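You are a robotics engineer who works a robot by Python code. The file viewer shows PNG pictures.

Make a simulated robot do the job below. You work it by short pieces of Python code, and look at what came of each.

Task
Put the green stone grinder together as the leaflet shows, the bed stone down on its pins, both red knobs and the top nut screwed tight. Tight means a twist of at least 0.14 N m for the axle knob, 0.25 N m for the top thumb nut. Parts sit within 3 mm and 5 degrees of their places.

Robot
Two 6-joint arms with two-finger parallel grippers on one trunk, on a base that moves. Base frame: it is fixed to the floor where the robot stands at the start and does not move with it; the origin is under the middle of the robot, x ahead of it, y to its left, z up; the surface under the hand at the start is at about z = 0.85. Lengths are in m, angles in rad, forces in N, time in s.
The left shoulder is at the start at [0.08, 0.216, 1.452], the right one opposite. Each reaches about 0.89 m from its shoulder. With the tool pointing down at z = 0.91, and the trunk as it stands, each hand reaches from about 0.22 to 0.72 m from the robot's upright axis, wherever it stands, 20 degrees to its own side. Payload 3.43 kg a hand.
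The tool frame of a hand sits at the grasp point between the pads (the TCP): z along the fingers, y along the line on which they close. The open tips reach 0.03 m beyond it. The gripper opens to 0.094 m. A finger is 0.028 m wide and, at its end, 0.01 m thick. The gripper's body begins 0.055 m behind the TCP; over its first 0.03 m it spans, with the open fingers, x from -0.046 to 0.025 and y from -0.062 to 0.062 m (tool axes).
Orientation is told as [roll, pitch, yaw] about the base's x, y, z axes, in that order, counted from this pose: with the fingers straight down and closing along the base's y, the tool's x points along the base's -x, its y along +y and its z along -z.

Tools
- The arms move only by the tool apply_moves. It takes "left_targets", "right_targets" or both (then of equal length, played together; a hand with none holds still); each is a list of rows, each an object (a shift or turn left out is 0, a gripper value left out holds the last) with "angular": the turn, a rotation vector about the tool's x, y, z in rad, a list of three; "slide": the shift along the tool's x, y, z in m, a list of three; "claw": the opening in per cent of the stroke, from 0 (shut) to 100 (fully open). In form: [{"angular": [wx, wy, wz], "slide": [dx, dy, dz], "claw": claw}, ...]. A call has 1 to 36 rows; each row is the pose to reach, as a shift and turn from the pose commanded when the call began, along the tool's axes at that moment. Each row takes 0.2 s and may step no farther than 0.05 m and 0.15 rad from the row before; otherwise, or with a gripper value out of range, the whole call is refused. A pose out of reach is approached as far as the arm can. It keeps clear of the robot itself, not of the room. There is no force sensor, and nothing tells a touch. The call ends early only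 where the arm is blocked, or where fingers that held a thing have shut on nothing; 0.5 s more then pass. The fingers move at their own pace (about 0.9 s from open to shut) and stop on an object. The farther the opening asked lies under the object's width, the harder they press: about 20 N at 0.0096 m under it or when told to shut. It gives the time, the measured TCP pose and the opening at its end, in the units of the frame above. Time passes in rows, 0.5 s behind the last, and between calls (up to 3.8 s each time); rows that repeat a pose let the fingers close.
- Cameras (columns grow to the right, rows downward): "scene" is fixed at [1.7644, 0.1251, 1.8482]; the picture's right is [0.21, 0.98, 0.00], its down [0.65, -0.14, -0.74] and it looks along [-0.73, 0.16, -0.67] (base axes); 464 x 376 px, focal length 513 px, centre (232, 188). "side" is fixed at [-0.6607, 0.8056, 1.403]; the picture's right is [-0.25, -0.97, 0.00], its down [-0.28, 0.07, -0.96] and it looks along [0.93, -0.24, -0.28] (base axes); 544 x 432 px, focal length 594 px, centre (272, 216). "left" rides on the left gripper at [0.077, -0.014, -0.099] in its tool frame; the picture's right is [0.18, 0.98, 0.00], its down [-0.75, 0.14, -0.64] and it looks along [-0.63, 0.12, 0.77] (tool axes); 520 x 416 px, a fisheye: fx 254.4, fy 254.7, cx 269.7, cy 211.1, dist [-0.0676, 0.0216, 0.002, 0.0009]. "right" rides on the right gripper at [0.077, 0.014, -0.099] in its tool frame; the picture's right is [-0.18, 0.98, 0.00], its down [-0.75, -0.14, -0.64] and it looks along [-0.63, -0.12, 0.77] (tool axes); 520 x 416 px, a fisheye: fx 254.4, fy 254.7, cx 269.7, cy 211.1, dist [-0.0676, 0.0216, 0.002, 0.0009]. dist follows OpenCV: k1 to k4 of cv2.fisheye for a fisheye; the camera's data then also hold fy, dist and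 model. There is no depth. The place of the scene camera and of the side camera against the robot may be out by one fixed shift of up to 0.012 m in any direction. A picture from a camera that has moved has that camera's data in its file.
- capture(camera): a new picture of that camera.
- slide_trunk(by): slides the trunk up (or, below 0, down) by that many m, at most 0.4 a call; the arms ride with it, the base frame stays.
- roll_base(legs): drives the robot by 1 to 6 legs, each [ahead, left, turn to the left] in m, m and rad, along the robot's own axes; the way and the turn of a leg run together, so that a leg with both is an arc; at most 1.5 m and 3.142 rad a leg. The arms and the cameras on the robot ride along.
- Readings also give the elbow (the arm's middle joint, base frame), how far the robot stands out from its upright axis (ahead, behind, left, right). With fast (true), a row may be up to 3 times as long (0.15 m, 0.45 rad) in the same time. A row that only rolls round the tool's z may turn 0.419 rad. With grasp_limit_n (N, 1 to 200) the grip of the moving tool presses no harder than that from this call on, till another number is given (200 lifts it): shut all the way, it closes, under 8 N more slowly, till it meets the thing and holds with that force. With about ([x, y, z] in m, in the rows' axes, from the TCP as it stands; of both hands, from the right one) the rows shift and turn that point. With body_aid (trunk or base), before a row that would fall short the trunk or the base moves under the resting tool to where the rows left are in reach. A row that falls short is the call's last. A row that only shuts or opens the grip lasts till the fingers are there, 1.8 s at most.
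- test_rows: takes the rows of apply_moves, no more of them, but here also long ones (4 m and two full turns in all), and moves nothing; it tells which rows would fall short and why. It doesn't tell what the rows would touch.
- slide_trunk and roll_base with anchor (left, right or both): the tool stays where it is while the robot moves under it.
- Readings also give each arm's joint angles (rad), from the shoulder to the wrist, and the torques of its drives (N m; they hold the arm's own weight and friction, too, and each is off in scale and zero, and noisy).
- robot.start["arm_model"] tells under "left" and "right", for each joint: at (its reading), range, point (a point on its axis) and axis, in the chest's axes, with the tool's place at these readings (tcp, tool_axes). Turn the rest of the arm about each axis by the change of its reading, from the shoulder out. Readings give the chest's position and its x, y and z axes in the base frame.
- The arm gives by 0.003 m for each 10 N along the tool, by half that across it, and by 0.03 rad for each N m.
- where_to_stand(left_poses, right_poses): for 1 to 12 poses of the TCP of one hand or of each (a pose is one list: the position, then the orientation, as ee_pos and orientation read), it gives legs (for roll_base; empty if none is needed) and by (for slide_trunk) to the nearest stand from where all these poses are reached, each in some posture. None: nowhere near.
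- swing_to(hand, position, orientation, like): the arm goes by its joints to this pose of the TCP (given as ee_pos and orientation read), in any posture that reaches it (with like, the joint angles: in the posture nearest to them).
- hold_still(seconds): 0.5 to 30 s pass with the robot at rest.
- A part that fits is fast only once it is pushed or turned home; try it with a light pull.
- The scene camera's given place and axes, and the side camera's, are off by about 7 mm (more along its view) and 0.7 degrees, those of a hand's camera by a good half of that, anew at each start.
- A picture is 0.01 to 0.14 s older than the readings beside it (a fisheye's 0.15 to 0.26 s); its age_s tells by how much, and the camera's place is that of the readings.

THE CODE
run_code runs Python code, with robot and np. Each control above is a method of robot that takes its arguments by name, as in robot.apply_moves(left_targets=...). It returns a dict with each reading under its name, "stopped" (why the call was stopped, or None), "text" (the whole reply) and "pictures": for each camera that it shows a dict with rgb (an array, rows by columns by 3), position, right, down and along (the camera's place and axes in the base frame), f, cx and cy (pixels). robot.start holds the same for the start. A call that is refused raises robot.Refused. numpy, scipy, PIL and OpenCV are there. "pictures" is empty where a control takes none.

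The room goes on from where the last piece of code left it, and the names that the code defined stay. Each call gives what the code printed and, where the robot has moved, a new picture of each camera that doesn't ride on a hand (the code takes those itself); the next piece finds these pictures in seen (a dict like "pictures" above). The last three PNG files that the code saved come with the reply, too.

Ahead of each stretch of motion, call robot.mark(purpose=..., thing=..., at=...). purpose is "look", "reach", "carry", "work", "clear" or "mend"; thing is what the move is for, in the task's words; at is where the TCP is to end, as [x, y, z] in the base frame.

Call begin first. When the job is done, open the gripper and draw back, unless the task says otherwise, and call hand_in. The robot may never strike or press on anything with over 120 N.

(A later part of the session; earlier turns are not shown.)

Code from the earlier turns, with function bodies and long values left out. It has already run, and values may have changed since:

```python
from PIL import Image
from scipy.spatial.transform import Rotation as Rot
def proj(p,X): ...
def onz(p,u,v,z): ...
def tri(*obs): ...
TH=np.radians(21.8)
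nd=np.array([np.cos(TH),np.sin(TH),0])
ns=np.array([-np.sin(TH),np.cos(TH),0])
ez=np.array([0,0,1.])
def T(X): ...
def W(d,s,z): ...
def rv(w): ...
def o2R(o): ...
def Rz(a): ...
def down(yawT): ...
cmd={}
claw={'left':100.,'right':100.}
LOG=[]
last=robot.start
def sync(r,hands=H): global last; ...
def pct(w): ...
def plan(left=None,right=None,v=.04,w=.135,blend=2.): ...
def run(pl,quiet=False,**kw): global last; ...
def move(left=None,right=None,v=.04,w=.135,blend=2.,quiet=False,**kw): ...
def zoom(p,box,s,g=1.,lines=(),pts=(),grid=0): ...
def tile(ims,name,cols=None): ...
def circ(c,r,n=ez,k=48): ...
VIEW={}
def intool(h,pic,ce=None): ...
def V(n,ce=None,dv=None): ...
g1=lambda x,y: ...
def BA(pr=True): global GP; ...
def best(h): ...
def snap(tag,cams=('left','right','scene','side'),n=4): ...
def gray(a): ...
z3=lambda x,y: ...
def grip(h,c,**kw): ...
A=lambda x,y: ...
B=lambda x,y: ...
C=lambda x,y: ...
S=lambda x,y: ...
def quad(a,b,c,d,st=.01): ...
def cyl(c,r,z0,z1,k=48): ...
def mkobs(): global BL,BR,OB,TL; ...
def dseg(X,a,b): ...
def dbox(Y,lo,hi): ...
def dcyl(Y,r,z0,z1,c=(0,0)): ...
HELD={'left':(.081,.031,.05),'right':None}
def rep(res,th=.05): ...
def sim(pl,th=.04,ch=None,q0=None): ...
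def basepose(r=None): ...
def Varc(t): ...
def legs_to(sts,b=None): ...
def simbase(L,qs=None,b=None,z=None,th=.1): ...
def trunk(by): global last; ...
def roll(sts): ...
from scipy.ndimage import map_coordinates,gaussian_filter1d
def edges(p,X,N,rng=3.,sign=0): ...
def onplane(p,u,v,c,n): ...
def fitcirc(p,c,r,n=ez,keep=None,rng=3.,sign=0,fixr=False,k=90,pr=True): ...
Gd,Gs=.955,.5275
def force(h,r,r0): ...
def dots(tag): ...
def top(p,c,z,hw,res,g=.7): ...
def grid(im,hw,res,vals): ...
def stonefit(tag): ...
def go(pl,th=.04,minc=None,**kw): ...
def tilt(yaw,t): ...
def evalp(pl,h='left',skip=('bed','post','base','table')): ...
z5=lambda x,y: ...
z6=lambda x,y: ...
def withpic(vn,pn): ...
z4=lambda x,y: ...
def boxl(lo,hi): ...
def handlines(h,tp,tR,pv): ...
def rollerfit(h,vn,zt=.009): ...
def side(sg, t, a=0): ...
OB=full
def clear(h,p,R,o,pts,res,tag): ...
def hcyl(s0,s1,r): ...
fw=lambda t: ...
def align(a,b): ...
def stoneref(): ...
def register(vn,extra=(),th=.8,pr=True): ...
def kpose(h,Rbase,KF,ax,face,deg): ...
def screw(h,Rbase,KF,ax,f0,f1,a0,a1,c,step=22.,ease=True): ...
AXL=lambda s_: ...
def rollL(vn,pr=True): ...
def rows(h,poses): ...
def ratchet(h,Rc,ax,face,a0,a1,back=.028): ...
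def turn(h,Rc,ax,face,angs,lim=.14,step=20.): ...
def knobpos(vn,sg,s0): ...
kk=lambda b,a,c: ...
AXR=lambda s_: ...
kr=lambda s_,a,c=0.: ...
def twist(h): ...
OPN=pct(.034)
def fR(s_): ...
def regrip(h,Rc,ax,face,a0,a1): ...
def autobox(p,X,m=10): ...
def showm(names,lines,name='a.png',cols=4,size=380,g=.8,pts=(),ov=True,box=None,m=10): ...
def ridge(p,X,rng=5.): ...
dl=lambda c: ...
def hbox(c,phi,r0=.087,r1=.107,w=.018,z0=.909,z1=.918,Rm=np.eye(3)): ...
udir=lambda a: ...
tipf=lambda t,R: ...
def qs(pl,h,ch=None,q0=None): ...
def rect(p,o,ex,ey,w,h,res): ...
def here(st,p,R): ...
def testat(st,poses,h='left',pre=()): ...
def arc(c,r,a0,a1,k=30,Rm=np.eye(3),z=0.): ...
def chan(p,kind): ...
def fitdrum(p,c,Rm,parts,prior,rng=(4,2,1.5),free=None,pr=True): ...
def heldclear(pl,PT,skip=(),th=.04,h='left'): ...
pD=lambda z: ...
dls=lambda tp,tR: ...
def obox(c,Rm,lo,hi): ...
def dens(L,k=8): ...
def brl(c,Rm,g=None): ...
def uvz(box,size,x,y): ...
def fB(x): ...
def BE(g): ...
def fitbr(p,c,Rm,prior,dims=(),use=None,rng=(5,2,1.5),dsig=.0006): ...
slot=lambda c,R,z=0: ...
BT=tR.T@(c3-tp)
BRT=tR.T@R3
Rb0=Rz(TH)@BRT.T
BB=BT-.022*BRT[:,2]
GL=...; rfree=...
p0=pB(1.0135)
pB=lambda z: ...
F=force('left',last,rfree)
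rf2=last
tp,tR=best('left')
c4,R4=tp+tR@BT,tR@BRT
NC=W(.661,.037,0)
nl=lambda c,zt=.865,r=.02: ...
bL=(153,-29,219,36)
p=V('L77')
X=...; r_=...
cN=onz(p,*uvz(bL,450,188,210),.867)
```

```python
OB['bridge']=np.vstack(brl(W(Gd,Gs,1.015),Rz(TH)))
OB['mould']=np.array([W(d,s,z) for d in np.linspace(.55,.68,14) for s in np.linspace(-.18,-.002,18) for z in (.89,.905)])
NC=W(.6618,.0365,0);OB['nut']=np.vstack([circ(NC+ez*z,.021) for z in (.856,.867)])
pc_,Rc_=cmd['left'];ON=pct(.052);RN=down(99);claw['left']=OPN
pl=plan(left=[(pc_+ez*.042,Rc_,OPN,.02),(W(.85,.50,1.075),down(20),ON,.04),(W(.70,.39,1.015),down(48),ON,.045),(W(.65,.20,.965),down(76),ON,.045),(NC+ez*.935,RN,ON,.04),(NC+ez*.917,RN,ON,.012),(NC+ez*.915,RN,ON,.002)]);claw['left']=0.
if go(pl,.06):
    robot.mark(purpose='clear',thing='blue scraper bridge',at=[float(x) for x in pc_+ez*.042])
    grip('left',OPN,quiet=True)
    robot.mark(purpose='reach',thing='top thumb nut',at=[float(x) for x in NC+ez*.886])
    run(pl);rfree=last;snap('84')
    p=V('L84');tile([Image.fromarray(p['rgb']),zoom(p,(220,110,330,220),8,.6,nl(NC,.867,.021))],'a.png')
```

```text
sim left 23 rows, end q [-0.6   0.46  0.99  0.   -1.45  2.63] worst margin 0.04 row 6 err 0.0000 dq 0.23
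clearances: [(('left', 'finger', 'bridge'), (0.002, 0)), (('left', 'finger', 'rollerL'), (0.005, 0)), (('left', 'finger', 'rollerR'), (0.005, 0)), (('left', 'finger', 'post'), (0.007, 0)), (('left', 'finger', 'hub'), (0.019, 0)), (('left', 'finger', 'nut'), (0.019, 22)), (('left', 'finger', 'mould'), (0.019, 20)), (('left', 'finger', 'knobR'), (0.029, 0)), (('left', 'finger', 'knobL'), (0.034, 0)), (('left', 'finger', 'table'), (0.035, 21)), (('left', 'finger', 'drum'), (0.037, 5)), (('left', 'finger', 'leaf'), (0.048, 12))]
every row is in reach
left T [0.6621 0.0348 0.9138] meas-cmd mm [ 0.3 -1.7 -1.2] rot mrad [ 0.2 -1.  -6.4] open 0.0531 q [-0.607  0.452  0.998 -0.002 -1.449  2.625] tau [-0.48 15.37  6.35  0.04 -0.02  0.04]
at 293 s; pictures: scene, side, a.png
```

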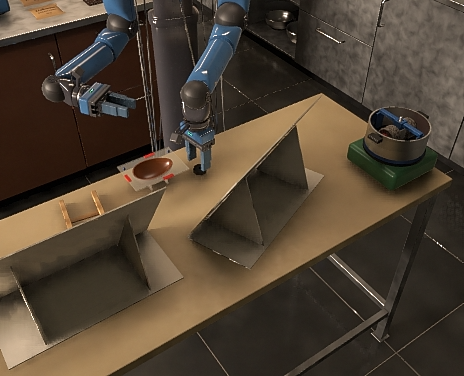

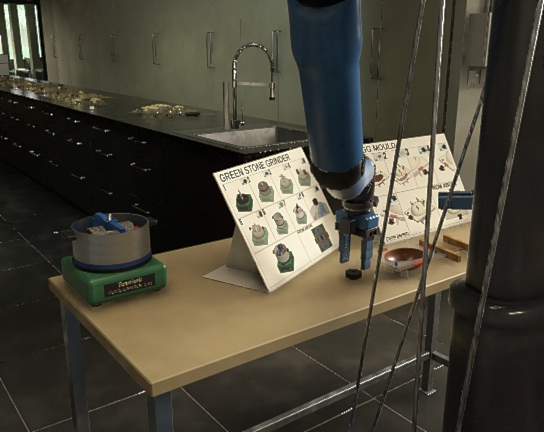

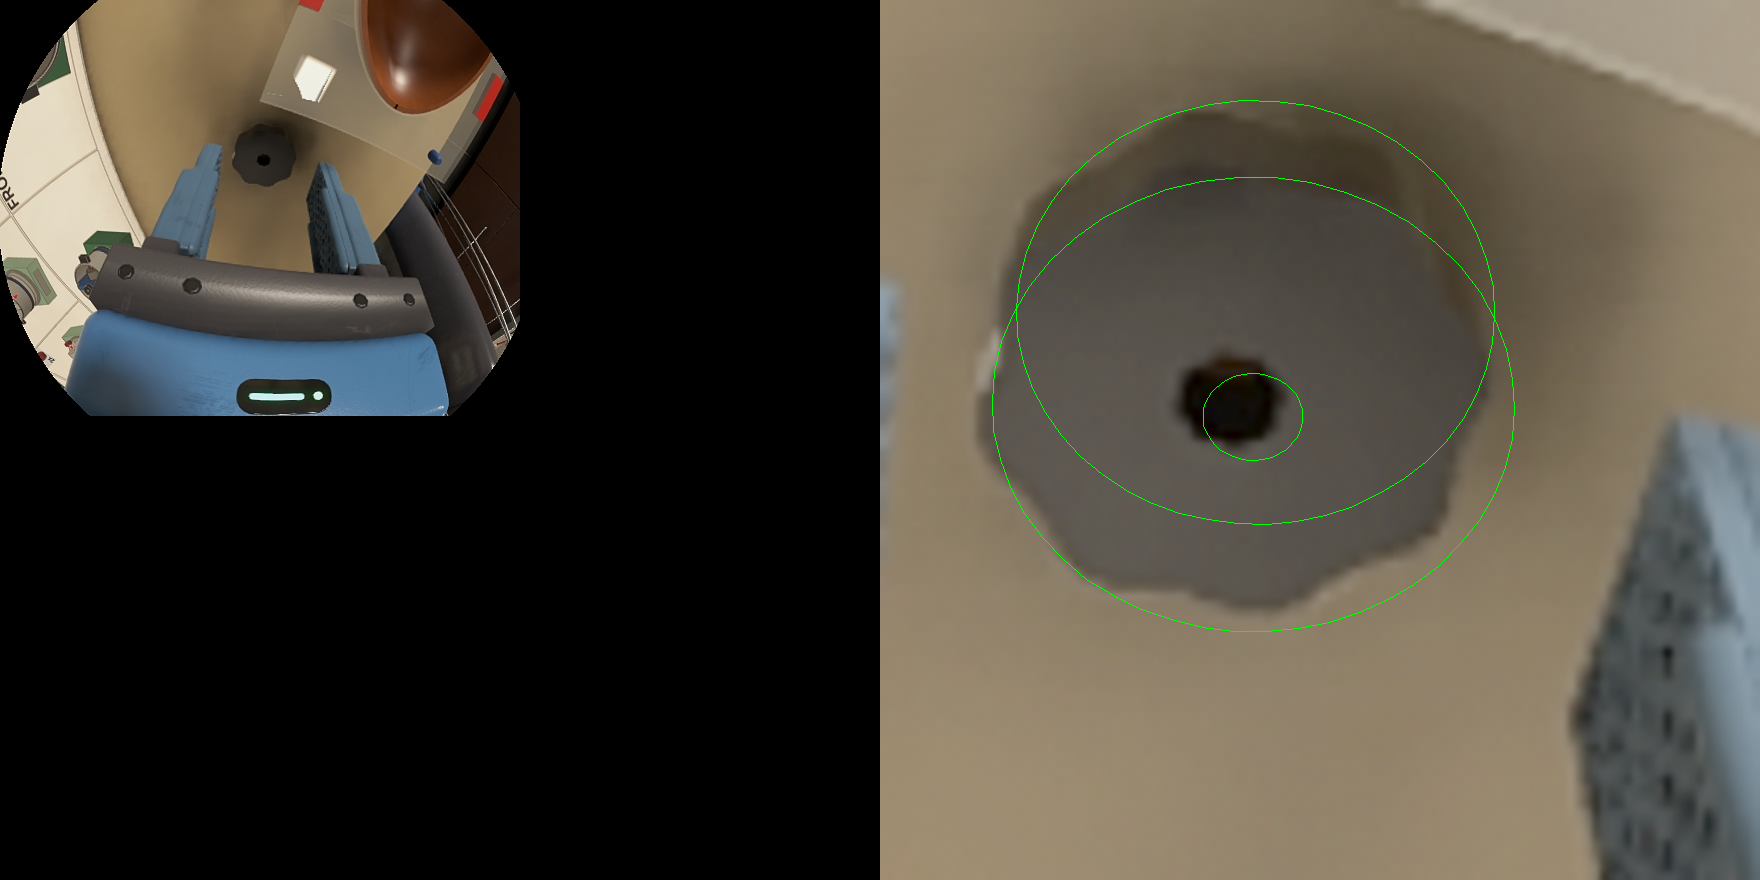

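```python
p=V('L84');bN=(220,110,330,220)
X,r_=tri((V('L77'),*uvz(bL,450,188,210)),(p,*uvz(bN,880,351,400)));print(T(X),r_)
cN,_=fitcirc(p,onz(p,*uvz(bN,880,351,400),.867),.004,rng=2,sign=1,k=32)
for q in [(96,420),(215,582),(395,608),(556,530),(608,375)]:
    y=T(onz(p,*uvz(bN,880,*q),.867)-cN);print(round(np.hypot(*y[:2]),4),round(np.degrees(np.arctan2(y[1],y[0]))%45,1))
Xf,r_=tri((p,444,182),(V('R83'),247.6,245));print('flange',T(Xf),r_,T(onz(p,260,101,Xf[2])))
tp,tR=best('left');off=cmd['left'][0]-tp;print(T(off))
PN=cN+ez*.019+off*np.array([.8,.8,.5])
move(left=[(PN+ez*.003,RN,None,.015),(PN,RN,None,.003)],blend=1.);rfree=last
snap('85',('left','right','side'));p=V('L85');tp,tR=best('left')
cN2,_=fitcirc(p,cN,.004,rng=4,sign=1,k=32);print('in tool',tR.T@(cN2-tp))
tile([zoom(p,(210,120,340,250),6.5,.6,nl(cN2*[1,1,0],.867,.0205)),zoom(V('sd85'),(325,245,380,300),14,.6)],'a.png')
```

```text
[0.6633 0.0358 0.8659] [0.0006, 0.0006]
  circle [0.6033 0.2797 0.867 ] T [0.664  0.0357 0.867 ] r 0.0040 n 33 med res 0.13 mm
0.0206 23.5
0.0209 30.6
0.0203 29.6
0.0208 28.9
0.0206 26.6
flange [ 0.5553 -0.009   0.8966] [0.0012, 0.0012] [ 0.6804 -0.0087  0.8966]
[-0.0002  0.002   0.0006]
left T [0.6638 0.0368 0.8856] meas-cmd mm [-0.  -0.5 -0.7] rot mrad [ 0.2 -1.  -6.4] open 0.0531 q [-0.602  0.489  0.843 -0.002 -1.33   2.62 ] tau [-0.17 16.76  5.83  0.03  0.13  0.03]
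  circle [0.6022 0.2804 0.867 ] T [0.6633 0.0367 0.867 ] r 0.0041 n 33 med res 0.11 mm
in tool [-0.0005  0.0004  0.019 ]
at 294 s; pictures: scene, side, a.png
```

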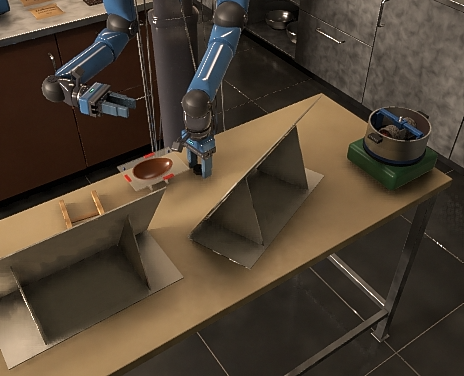

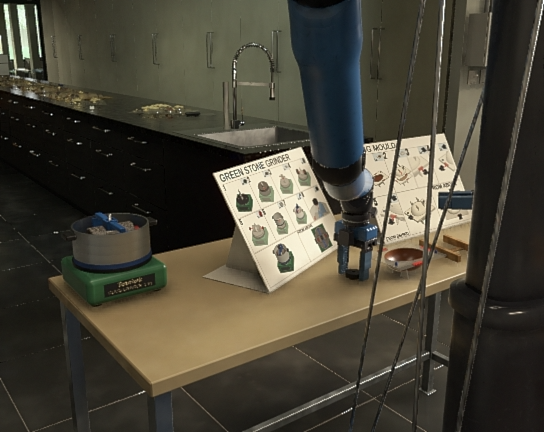

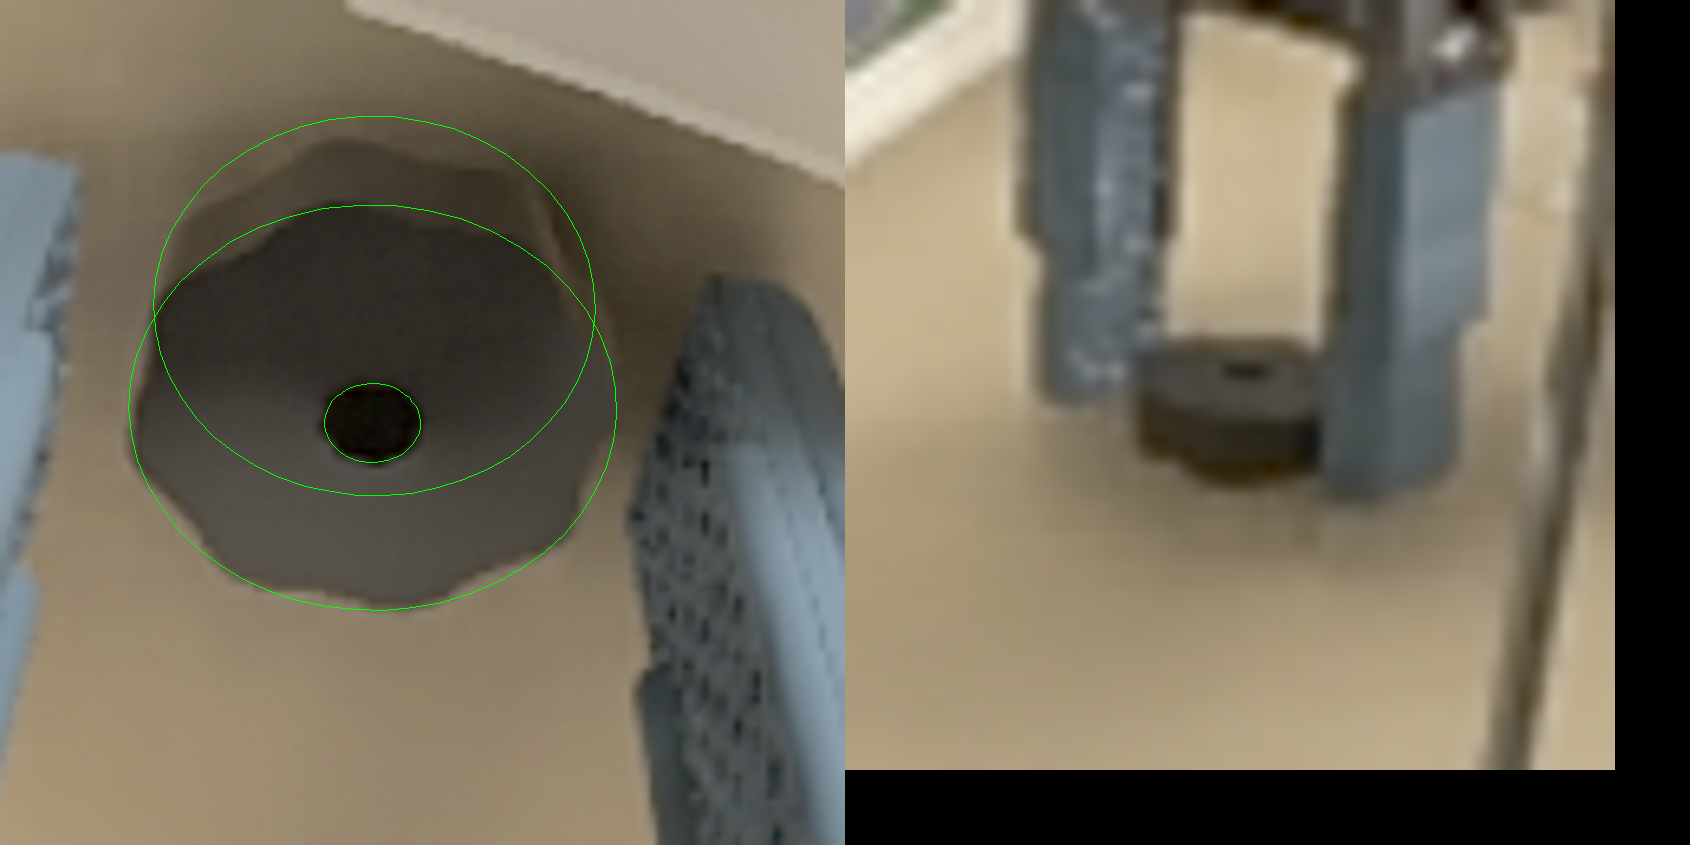

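```python
grip('left',0);print(force('left',last,rfree))
snap('86',('left',));p=V('L86');tp,tR=best('left')
cN3,_=fitcirc(p,cN2-.0005*ez,.004,rng=3,sign=1,k=32);NT=tR.T@(cN3-tp);NA=tR.T@ez;NB=NT-.017*NA;print('in tool',NT,NA,NB)
OB.pop('nut');HELD['left']=(.021,.019,.037)
Rn0=down(173);pN=lambda z:W(Gd-.0001,Gs+.0012,z+.001)-Rn0@NB
pl=plan(left=[(PN+ez*.035+.004*ns,RN,None,.02),(W(.655,.12,.965),down(108),None,.04),(W(.70,.38,1.015),down(135),None,.045),(W(.83,.48,1.075),down(157),None,.04),(W(.93,.52,1.088),down(171),None,.035),(pN(1.046),Rn0,None,.018),(pN(1.035),Rn0,None,.008),(pN(1.033),Rn0,None,.002)])
if .034<last['left_opening']<.043 and go(pl,.04):
    robot.mark(purpose='carry',thing='top thumb nut',at=[float(x) for x in pN(1.023)])
    run(pl);rfree=last;snap('87',n=8);register('L87',th=.65)
    p=V('L87');tp,tR=best('left');print('nut bottom',T(tp+tR@NB),'axis',T(tR@NA))
    c_,_=fitcirc(p,tp+tR@NT,.004,rng=2,sign=1,k=32);print(tR.T@(c_-tp))
    tile([zoom(p,(110,0,430,290),3,.7,GL[1:2]+brl(W(Gd,Gs,1.015),Rz(TH))),zoom(V('sd87'),(85,190,135,240),14,.7,GL[:1]+[circ(tp+tR@NB,.012)])],'a.png')
```

```text
left T [0.6639 0.0354 0.8858] meas-cmd mm [ 0.1 -1.9 -0.5] rot mrad [ 0.5 -3.  -0.4] open 0.0363 q [-0.602  0.492  0.841 -0.002 -1.332  2.627] tau [-0.01 16.15  5.83  0.05  0.11  0.01]
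[-0.0392 -0.203   0.481 ]
  circle [0.6025 0.2812 0.8665] T [0.6638 0.0374 0.8665] r 0.0041 n 33 med res 0.11 mm
in tool [-0.0018  0.      0.02  ] [-0.0005 -0.003  -1.    ] [-0.0018  0.0001  0.037 ]
sim left 24 rows, end q [ 0.46  0.85  0.77  0.   -1.62  2.86] worst margin 0.02 row 14 err 0.0000 dq 0.19
clearances: [(('left', 'held', 'table'), (0.004, 0)), (('left', 'held', 'post'), (0.007, 23)), (('left', 'finger', 'table'), (0.011, 0)), (('left', 'finger', 'post'), (0.015, 23)), (('left', 'held', 'bridge'), (0.019, 23)), (('left', 'held', 'mould'), (0.021, 1)), (('left', 'finger', 'mould'), (0.022, 0)), (('left', 'finger', 'bridge'), (0.026, 23)), (('left', 'held', 'rollerL'), (0.031, 23)), (('left', 'held', 'rollerR'), (0.031, 23)), (('left', 'held', 'drum'), (0.036, 16)), (('left', 'finger', 'rollerL'), (0.038, 23)), (('left', 'finger', 'rollerR'), (0.038, 23))]
every row is in reach
left T [0.9559 0.528  1.0704] meas-cmd mm [-0.8 -0.6 -0.6] rot mrad [-4.7  2.6 -2.7] open 0.0363 q [ 0.457  0.846  0.789  0.003 -1.639  2.855] tau [ 0.06 21.57  6.83  0.01  0.06 -0.03]
L87 2 pts, d [-0.14  0.02  0.5 ] [-0.01 -0.01  0.01] res 0.03 TCP [0.9562 0.5273 1.0711]
nut bottom [0.9543 0.5273 1.0341] axis [0.0033 0.0067 1.    ]
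  circle [0.6903 0.8441 1.0511] T [0.9544 0.5274 1.0511] r 0.0041 n 33 med res 0.11 mm
[-0.0018  0.      0.02  ]
at 300 s; pictures: scene, side, a.png
```

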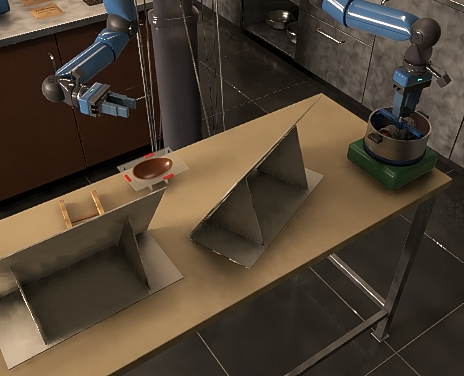

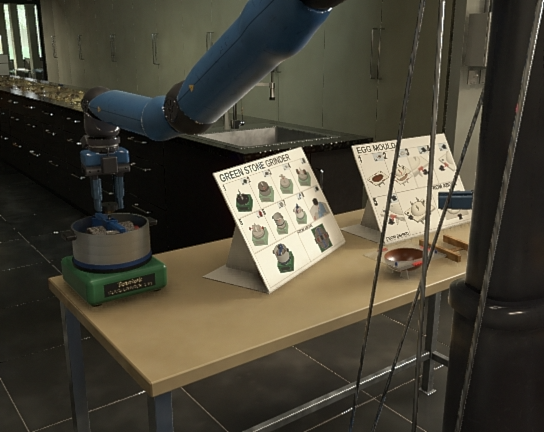

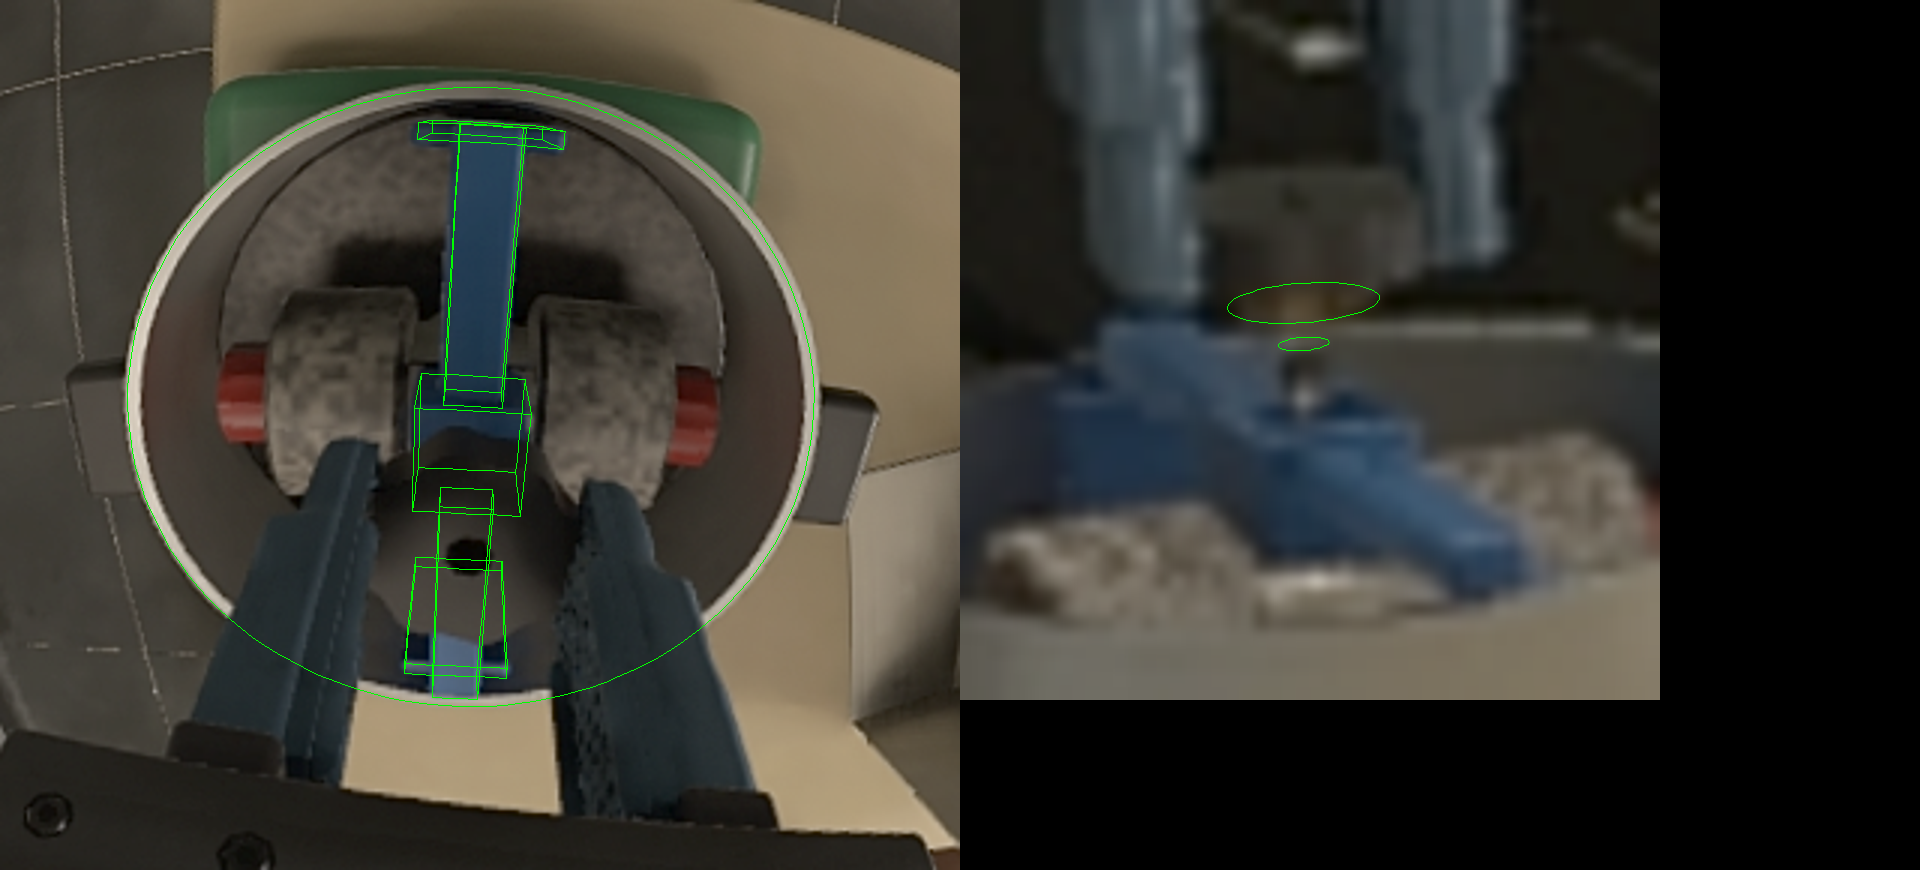

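```python
Rn0=rv(T.__call__(np.zeros(3))+.003*nd-.0015*ns)@down(173)
NA0=W(Gd+.0003,Gs+.0016,0);pN=lambda z:NA0+ez*z-Rn0@NB
move(left=[(pN(1.029),Rn0,None,.003),(pN(1.0245),Rn0,None,.003)],blend=.8)
F=force('left',last,rfree);print(F)
nb=lambda:T(np.array(last['left_ee_pos'])+o2R(last['left_orientation'])@NB)
print(nb())
for z in (1.0215,1.0185):
    if F[2]<2.5:
        move(left=[(pN(z),Rn0,None,.003)],blend=.5);F=force('left',last,rfree);print(z,F,nb())
snap('88',n=8);register('L88',th=.6)
p=V('L88');tp,tR=best('left');print('nut bottom',T(tp+tR@NB),'axis',T(tR@NA))
c_,_=fitcirc(p,tp+tR@NT,.004,rng=2,sign=1,k=32);print(tR.T@(c_-tp))
tile([zoom(p,(200,90,340,240),5,.55,brl(W(Gd,Gs,1.015),Rz(TH))[:6]),zoom(V('sd88'),(85,190,135,240),14,.6,GL[:1]+[circ(tp+tR@NB,.012)])],'a.png')
```

```text
left T [0.9572 0.5276 1.0604] meas-cmd mm [ 0.1 -1.3 -1.1] rot mrad [ 1.   1.  -3.7] open 0.0364 q [ 0.454  0.846  0.757 -0.003 -1.602  2.857] tau [-0.3  21.73  6.69  0.16  0.34  0.  ]
[-1.4498  0.4059  1.0156]
[0.9554 0.5278 1.0234]
left T [0.9551 0.5278 1.0584] meas-cmd mm [-1.9 -1.  -0.1] rot mrad [ 0.7 -1.  -3.7] open 0.0364 q [ 0.456  0.845  0.752 -0.002 -1.595  2.857] tau [-0.23 21.9   6.84  0.02  0.65  0.02]
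1.0215 [-2.9005 -0.1242  1.7698] [0.9534 0.5281 1.0213]
left T [0.9552 0.5278 1.0584] meas-cmd mm [-1.8 -1.1  2.9] rot mrad [ 0.7 -1.  -3.7] open 0.0368 q [ 0.456  0.853  0.731 -0.002 -1.585  2.855] tau [-0.44 20.21  5.56  0.1   1.06 -0.01]
1.0185 [-4.9246 -0.0946  6.5113] [0.9535 0.5281 1.0213]
L88 2 pts, d [ 0.03  0.09 -0.17] [0.03 0.01 0.12] res 0.02 TCP [0.956  0.5278 1.0579]
nut bottom [0.9542 0.528  1.0208] axis [-0.0022 -0.001   1.    ]
  circle [0.6898 0.8446 1.0378] T [0.9541 0.5281 1.0378] r 0.0041 n 33 med res 0.12 mm
[-0.0019 -0.      0.02  ]
at 303 s; pictures: scene, side, a.png
```

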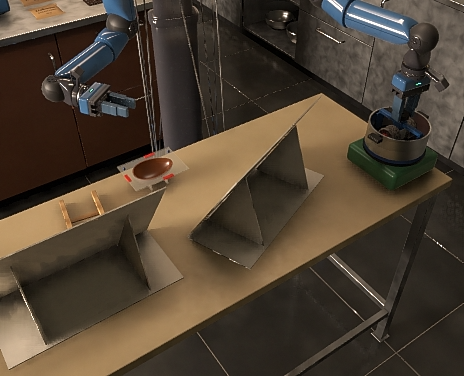

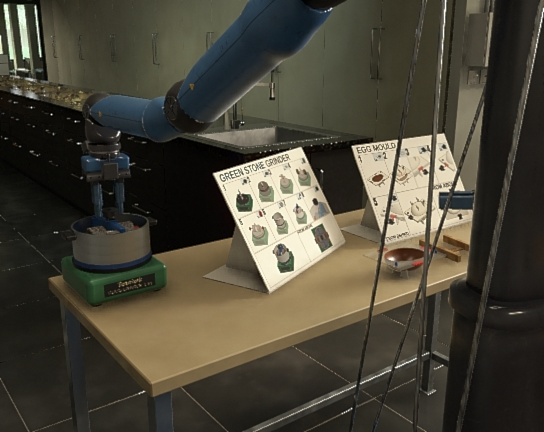

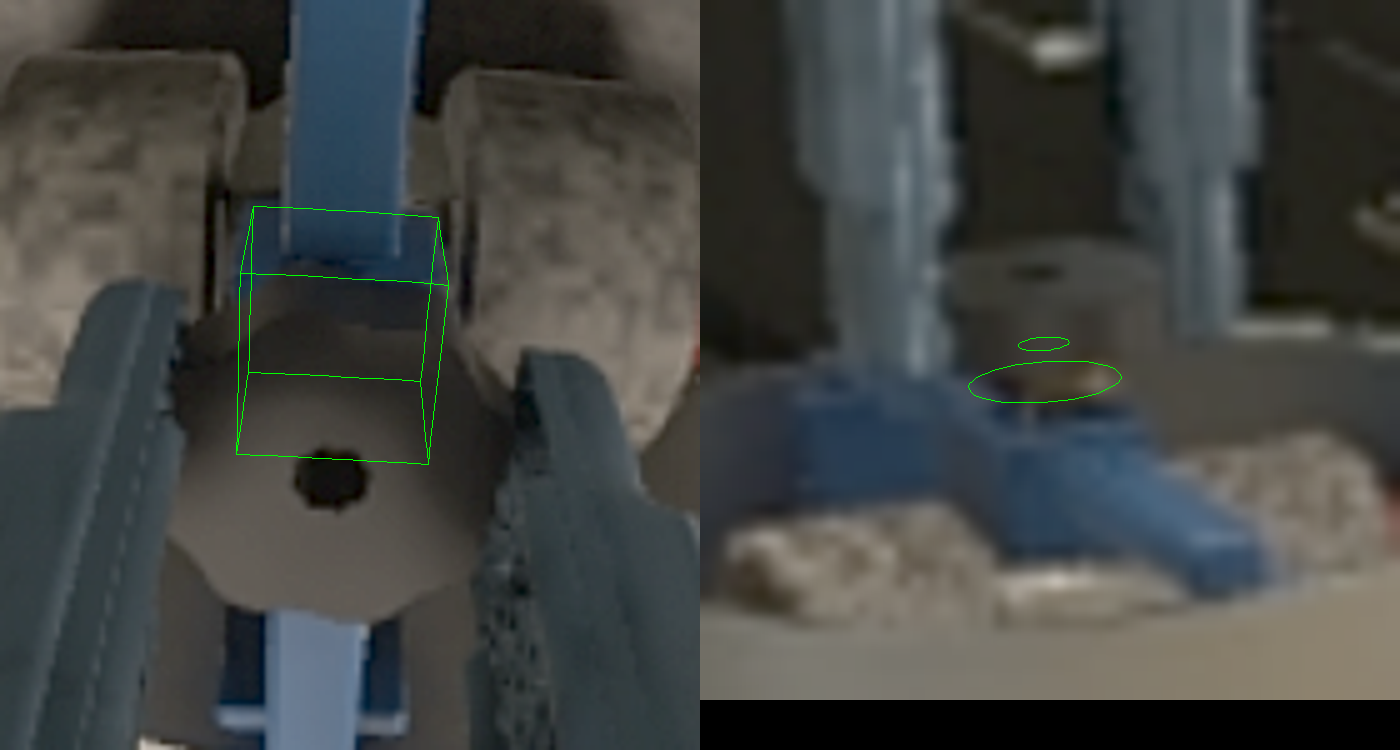

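```python
NB=np.array([-.0011,0,.037]);NA0=W(Gd+.0001,Gs+.0013,0);axN=Rn0[:,2].copy()
robot.mark(purpose='work',thing='top thumb nut',at=[float(x) for x in W(Gd,Gs,1.052)])
def run_about(h,ps,ab):
    global last
    p0,R0_=cmd[h];rw=[{'angular':[float(x) for x in Rot.from_matrix(R0_.T@R).as_rotvec()],'slide':[float(x) for x in R0_.T@(p+R@ab-p0-R0_@ab)],'claw':float(c)} for p,R,c in ps]
    r=robot.apply_moves(**{h+'_targets':rw},about=[float(x) for x in ab]);last=r;cmd[h]=(ps[-1][0].copy(),ps[-1][1].copy());claw[h]=ps[-1][2]
    LOG.append((dict(cmd),{k:v for k,v in r.items() if k!='pictures'}))
    if r['stopped']: print(r['text']);sync(r,[h]);raise RuntimeError('stopped')
def nstat(a): print('a',a,'twist %.2f'%twist('left'),'open',last['left_opening'],'F',np.round(force('left',last,rfree),1),'nut',nb(),'J7',last['left_joint angles'][6],'lag %.1f'%(1e3*Rot.from_matrix(o2R(last['left_orientation'])@cmd['left'][1].T).as_rotvec()@-axN))
kN=lambda z,a,c=0.:(*kpose('left',Rn0,NB,axN,NA0+ez*z,a),c)
try:
    run_about('left',[kN(1.019,a) for a in (4,16,34,54,74,94,114,134,152,164)],NB)
except robot.Refused as e:
    print('refused',e)
    run({'left':[kN(1.019,a) for a in np.linspace(4,164,21)]},True)
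nstat(164)
snap('89',('left','side'),n=8);register('L89',th=.6)
p=V('L89');tp,tR=best('left');print('nut bottom',T(tp+tR@NB),'axis',T(tR@NA))
c_,_=fitcirc(p,tp+tR@NT,.004,rng=2,sign=1,k=32);print(tR.T@(c_-tp))
tile([zoom(p,(200,90,340,240),5,.55,brl(W(Gd,Gs,1.015),Rz(TH))[:6]),zoom(V('sd89'),(85,190,135,240),14,.6)],'a.png')
```

```text
a 164 twist 0.04 open 0.0368 F [-1.1  2.6  3.6] nut [0.9553 0.5271 1.0201] J7 0.002 lag 6.4
L89 6 pts, d [-0.35 -2.74  3.16] [-0.22  0.05  0.23] res 1.18 TCP [0.9534 0.5249 1.0604]
nut bottom [0.9547 0.5252 1.0234] axis [-0.0051 -0.0056  1.    ]
  circle [0.6923 0.8427 1.0404] T [0.9557 0.5254 1.0404] r 0.0042 n 33 med res 0.17 mm
[-0.0023  0.0001  0.0201]
at 305 s; pictures: scene, side, a.png
```

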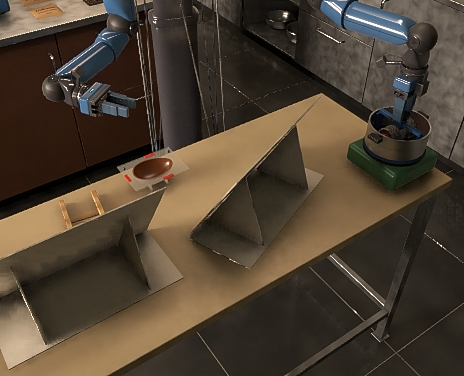

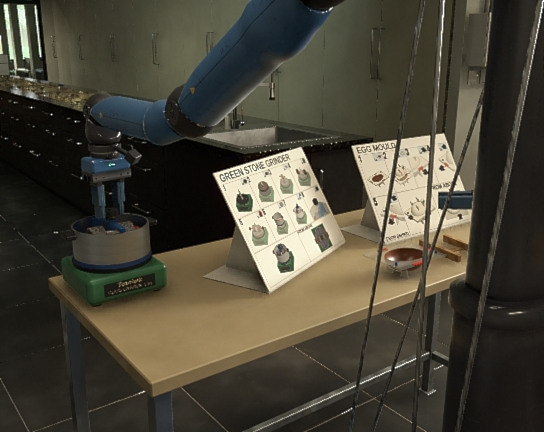

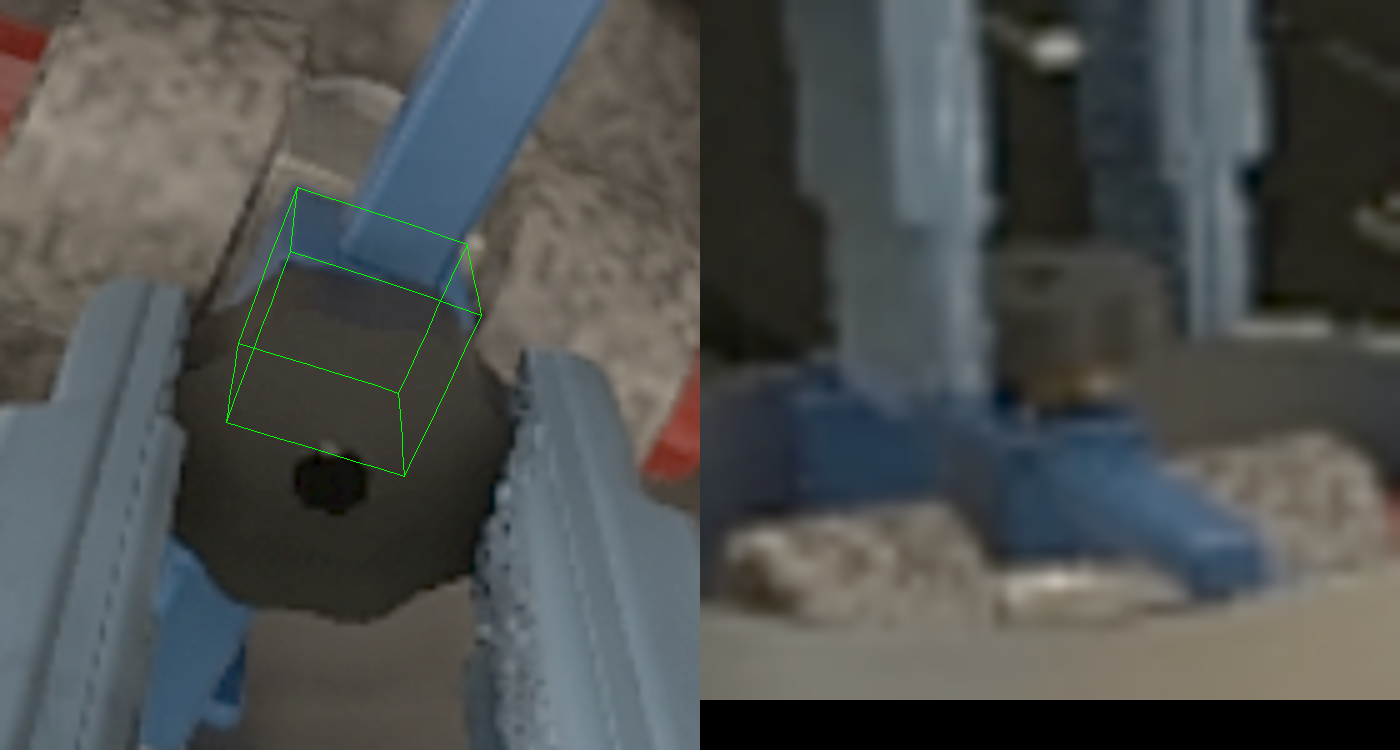

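```python
NA0=W(Gd,Gs+.0016,0)
run_about('left',[kN(1.0185,164+a) for a in (4,16,34,54,74,94,114,134,152,164)],NB);nstat(328)
run({'left':[kN(1.021,328),kN(1.0232,328)]},True);nstat(328)
```

```text
a 328 twist 0.07 open 0.0368 F [-1.7  0.6  3.3] nut [0.9549 0.5275 1.0182] J7 -2.869 lag -4.2
a 328 twist -0.03 open 0.0368 F [-1.6  1.2 -3.5] nut [0.9548 0.5274 1.0182] J7 -2.869 lag -4.2
at 308 s; pictures: scene, side
```

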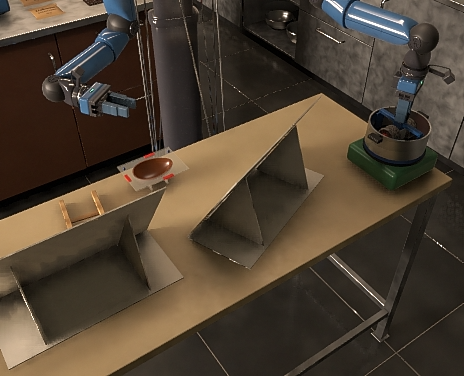

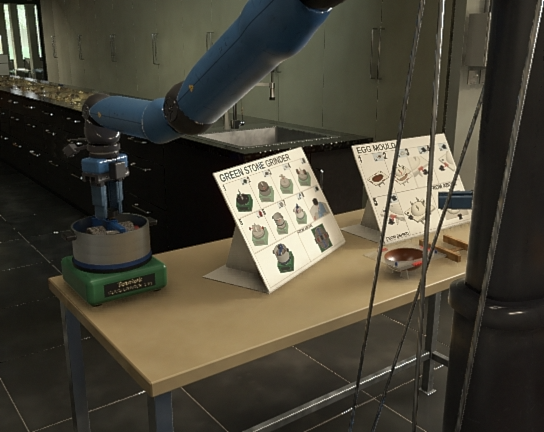

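```python
run({'left':[kN(1.0195,328)]+[kN(1.0195,328,ON)]},True)
NB=np.array([0,0,.037])
run({'left':[kN(1.0193,326,ON)]+[kN(1.0193,a,ON) for a in list(np.linspace(312,25,14))+[13]]+[kN(1.0193,13,0.)]},True,grasp_limit_n=12);nstat(13)
def stroke(angs,z0,pitch=.002,lim=.2):
    a00=angs[0]
    for a0,a1 in zip(angs[:-1],angs[1:]):
        z=z0-pitch*(a1-a00)/360;n=int(np.ceil((a1-a0-6)/20))
        run({'left':[kN(z,a) for a in np.linspace(a0+6,a1,n+1)]},True);nstat(a1)
        if twist('left')>lim: break
    return a1,z
aN,zN=stroke([13,123,188,238,283,328],1.019)
```

```text
a 13 twist 0.03 open 0.0365 F [-1.1  0.1 -0.2] nut [0.9549 0.5293 1.0175] J7 2.63 lag -2.8
a 123 twist 0.04 open 0.0365 F [-1.2  2.1  4.3] nut [0.9553 0.5293 1.0171] J7 0.712 lag -1.1
a 188 twist 0.06 open 0.0366 F [-0.2  1.1  1.3] nut [0.954  0.5275 1.0177] J7 -0.424 lag -2.7
a 238 twist -0.04 open 0.0364 F [-0.3  0.2  1.8] nut [0.9539 0.5273 1.0175] J7 -1.299 lag -4.0
a 283 twist 0.01 open 0.0364 F [-0.8  0.1  1.5] nut [0.9537 0.5273 1.0174] J7 -2.082 lag -0.6
a 328 twist 0.03 open 0.0364 F [-1.3 -0.1  1.9] nut [0.9537 0.5276 1.0172] J7 -2.871 lag -6.2
at 320 s; pictures: scene, side
```

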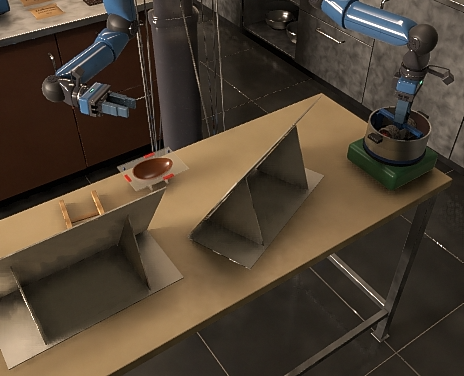

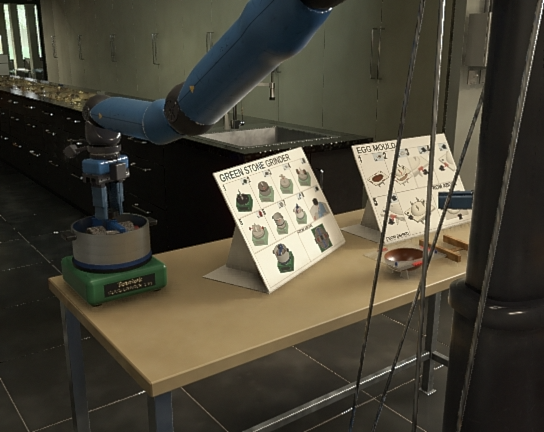

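```python
snap('90',n=10)
def darkc(p,X,r=3):
    uv=proj(p,X)[0];a=p['rgb'].astype(float).mean(2)
    for it in range(3):
        ys,xs=np.mgrid[-1.5:1.51:.25,-r:r+.01:.25];g=map_coordinates(a,[uv[1]+ys-.5,uv[0]+xs-.5],order=3);w=np.clip(np.median(g)-g,0,None)**2;uv=uv+[(w*xs).sum()/w.sum(),(w*ys).sum()/w.sum()]
    return uv
for n,z in (('sd88',1.038),('sd89',1.037),('sd90',1.035)):
    p=V(n);uv=darkc(p,W(Gd,Gs,z));print(n,uv,T(onplane(p,*uv,W(Gd,Gs,1),udir(-20))))
tile([zoom(V(n),(90,195,130,235),11,.55) for n in ('sd88','sd89','sd90')]+[zoom(V(n),(380,95,425,140),9.8,.55) for n in ('sc88','sc90')]+[zoom(V('L90'),(200,90,340,240),2.95,.55)],'a.png',3)
```

```text
sd88 [108.8884 209.5255] [0.9552 0.5281 1.039 ]
sd89 [109.104  209.8032] [0.9551 0.5277 1.0383]
sd90 [110.9848 210.5493] [0.9537 0.5239 1.0362]
at 320 s; pictures: a.png
```

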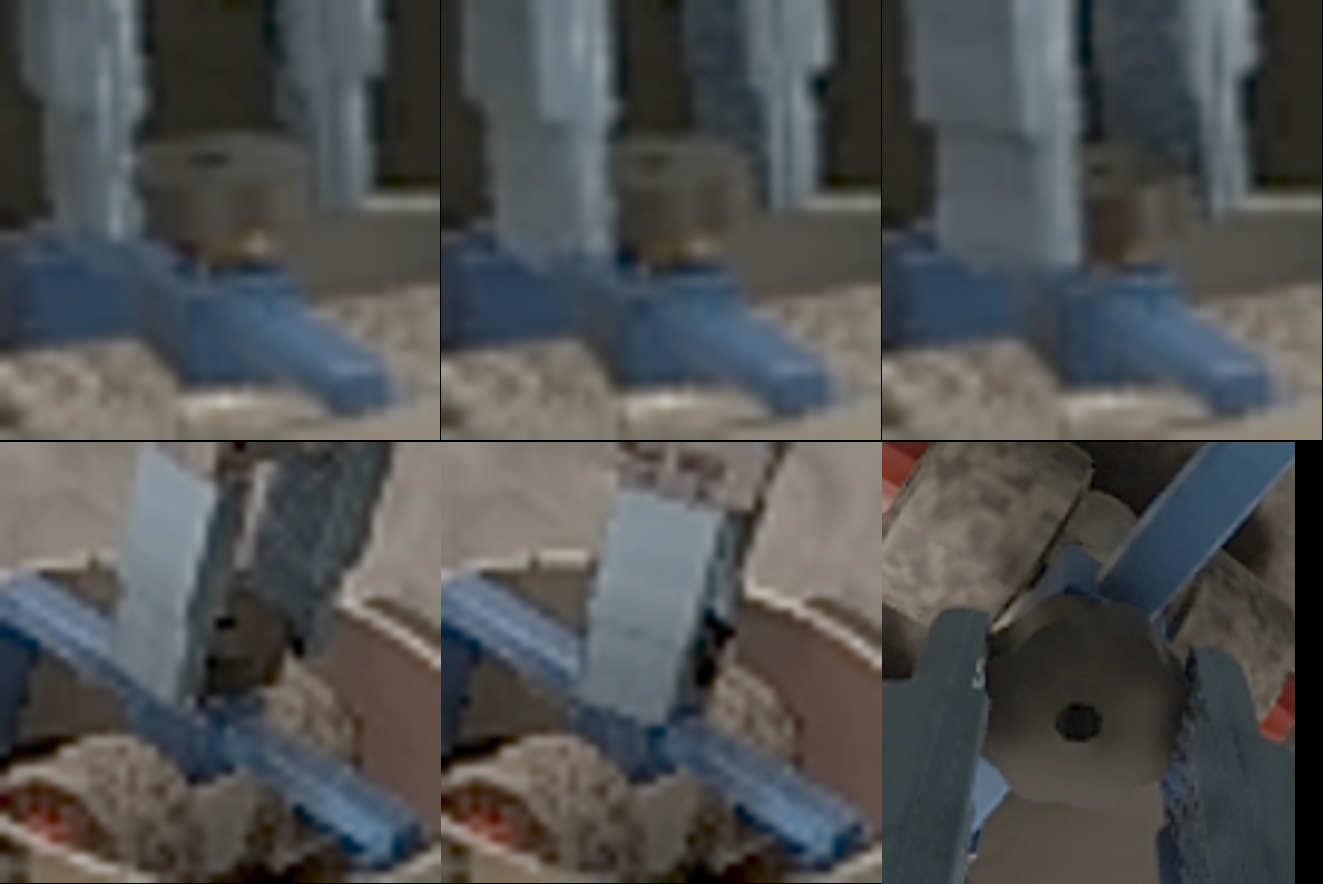

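```python
def rewind(a0,a1,z0,z1,**kw):
    n=int(np.ceil((a0-16-a1-12)/22.5))
    run({'left':[kN(z0,a0,ON),kN(z1,a0-2,ON)]+[kN(z1,a,ON) for a in list(np.linspace(a0-16,a1+12,n+1))+[a1]]+[kN(z1,a1,0.)]},True,**kw);nstat(a1)
rewind(328,13,zN,1.0185)
aN,zN=stroke([13,173,328],1.0187,.0015)
if twist('left')<.15:
    rewind(328,13,zN,1.0175)
    aN,zN=stroke([13,98,143,188,233,278,328],1.0177,.0015,lim=.16)
```

```text
a 13 twist -0.00 open 0.0367 F [ 1.6 -0.7  1.8] nut [0.9557 0.527  1.0175] J7 2.635 lag 1.2
a 173 twist 0.07 open 0.0365 F [-3.1 -0.2  1.7] nut [0.9538 0.5288 1.0185] J7 -0.166 lag -3.5
a 328 twist 0.07 open 0.0365 F [1.  2.2 3.5] nut [0.9554 0.5275 1.0173] J7 -2.866 lag -3.2
a 13 twist 0.01 open 0.0368 F [0.  0.3 1.1] nut [0.9557 0.5276 1.0165] J7 2.63 lag -2.8
a 98 twist 0.04 open 0.0365 F [-0.1  0.4  1.3] nut [0.9539 0.5266 1.0157] J7 1.148 lag 0.5
a 143 twist 0.07 open 0.0365 F [-3.3 -0.4  1.2] nut [0.9538 0.5274 1.0156] J7 0.36 lag -3.1
a 188 twist 0.07 open 0.0365 F [-2.5  1.2  1.9] nut [0.954  0.5286 1.0166] J7 -0.424 lag -3.7
a 233 twist 0.07 open 0.0365 F [-1.   3.   1.5] nut [0.9544 0.529  1.0165] J7 -1.21 lag -2.3
a 278 twist 0.07 open 0.0365 F [-1.5  2.7  2.1] nut [0.955  0.529  1.0151] J7 -1.993 lag -0.9
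a 328 twist -0.06 open 0.0365 F [1.6 2.2 1.4] nut [0.9555 0.5285 1.0149] J7 -2.868 lag -3.2
at 342 s; pictures: scene, side
```

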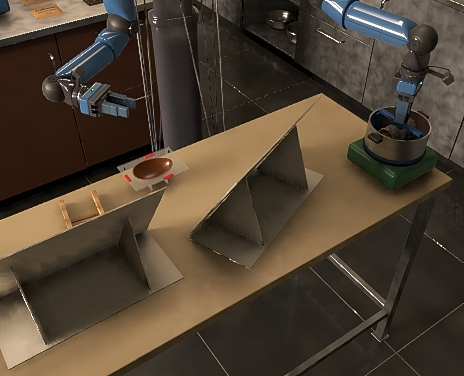

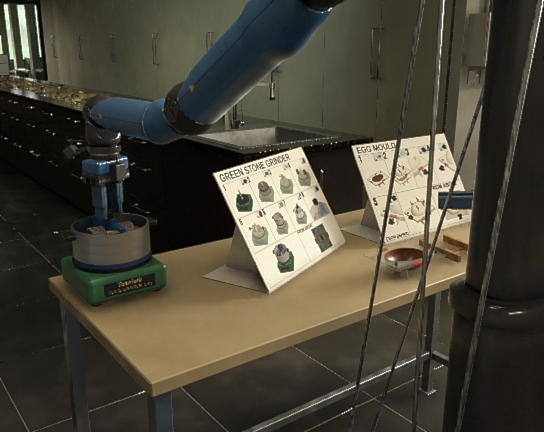

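```python
snap('91',n=10)
for n,z in (('sd90',1.035),('sd91',1.033)):
    p=V(n);uv=darkc(p,W(Gd,Gs,z));print(n,uv,T(onplane(p,*uv,W(Gd,Gs,1),udir(-20))))
for n in ('L90','L91'):
    p=intool('left',VIEW[n]['pic']);c_,r_=fitcirc(p,np.array([0,0,.02]),.004,rng=4,sign=1,k=32,pr=False);print(n,c_,r_,onplane(p,*proj(p,c_)[0],np.zeros(3),np.array([1.,0,0])))
tile([zoom(V(n),(90,195,130,235),11,.55) for n in ('sd88','sd90','sd91')]+[zoom(V(n),(200,90,340,240),2.95,.55) for n in('L88','L90','L91')],'a.png',3)
```

```text
sd90 [110.9848 210.5493] [0.9537 0.5239 1.0362]
sd91 [109.6857 211.4875] [0.9547 0.5267 1.0342]
L90 [-0.0015  0.0002  0.02  ] 0.0043287277795886646 [ 0.     -0.      0.0177]
L91 [-0.0018 -0.      0.02  ] 0.004186601633840396 [ 0.     -0.0003  0.0173]
at 342 s; pictures: a.png
```

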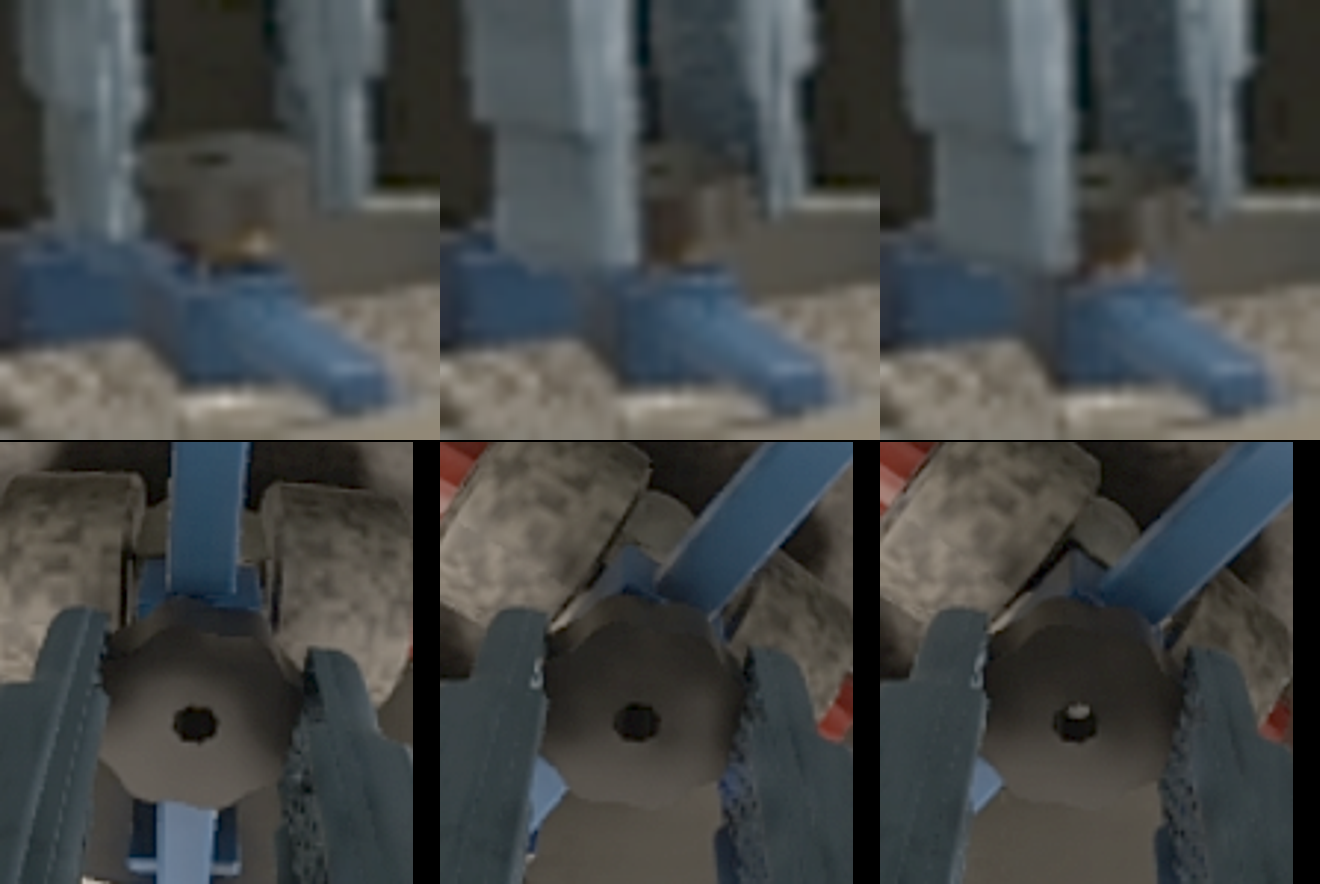

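```python
NA0=W(Gd,Gs+.0018,0)
rewind(328,13,zN,1.0168)
aN,zN=stroke([13,58,103,148,193,238,283,328],1.017,.0013,lim=.16)
```

```text
a 13 twist -0.09 open 0.0365 F [2.1 2.3 0.3] nut [0.9547 0.5276 1.0161] J7 2.634 lag -1.8
a 58 twist -0.00 open 0.0365 F [-1.1  0.2  3.9] nut [0.9546 0.5275 1.0159] J7 1.843 lag -5.6
a 103 twist 0.04 open 0.0365 F [-0.5  0.5  3.4] nut [0.9543 0.5275 1.0158] J7 1.065 lag 2.8
a 148 twist 0.07 open 0.0365 F [-1.1  0.   3.9] nut [0.9546 0.5282 1.015 ] J7 0.274 lag -2.8
a 193 twist 0.27 open 0.0369 F [-0.3  0.6  3.4] nut [0.9546 0.5284 1.0149] J7 -0.508 lag 3.6
at 352 s; pictures: scene, side
```

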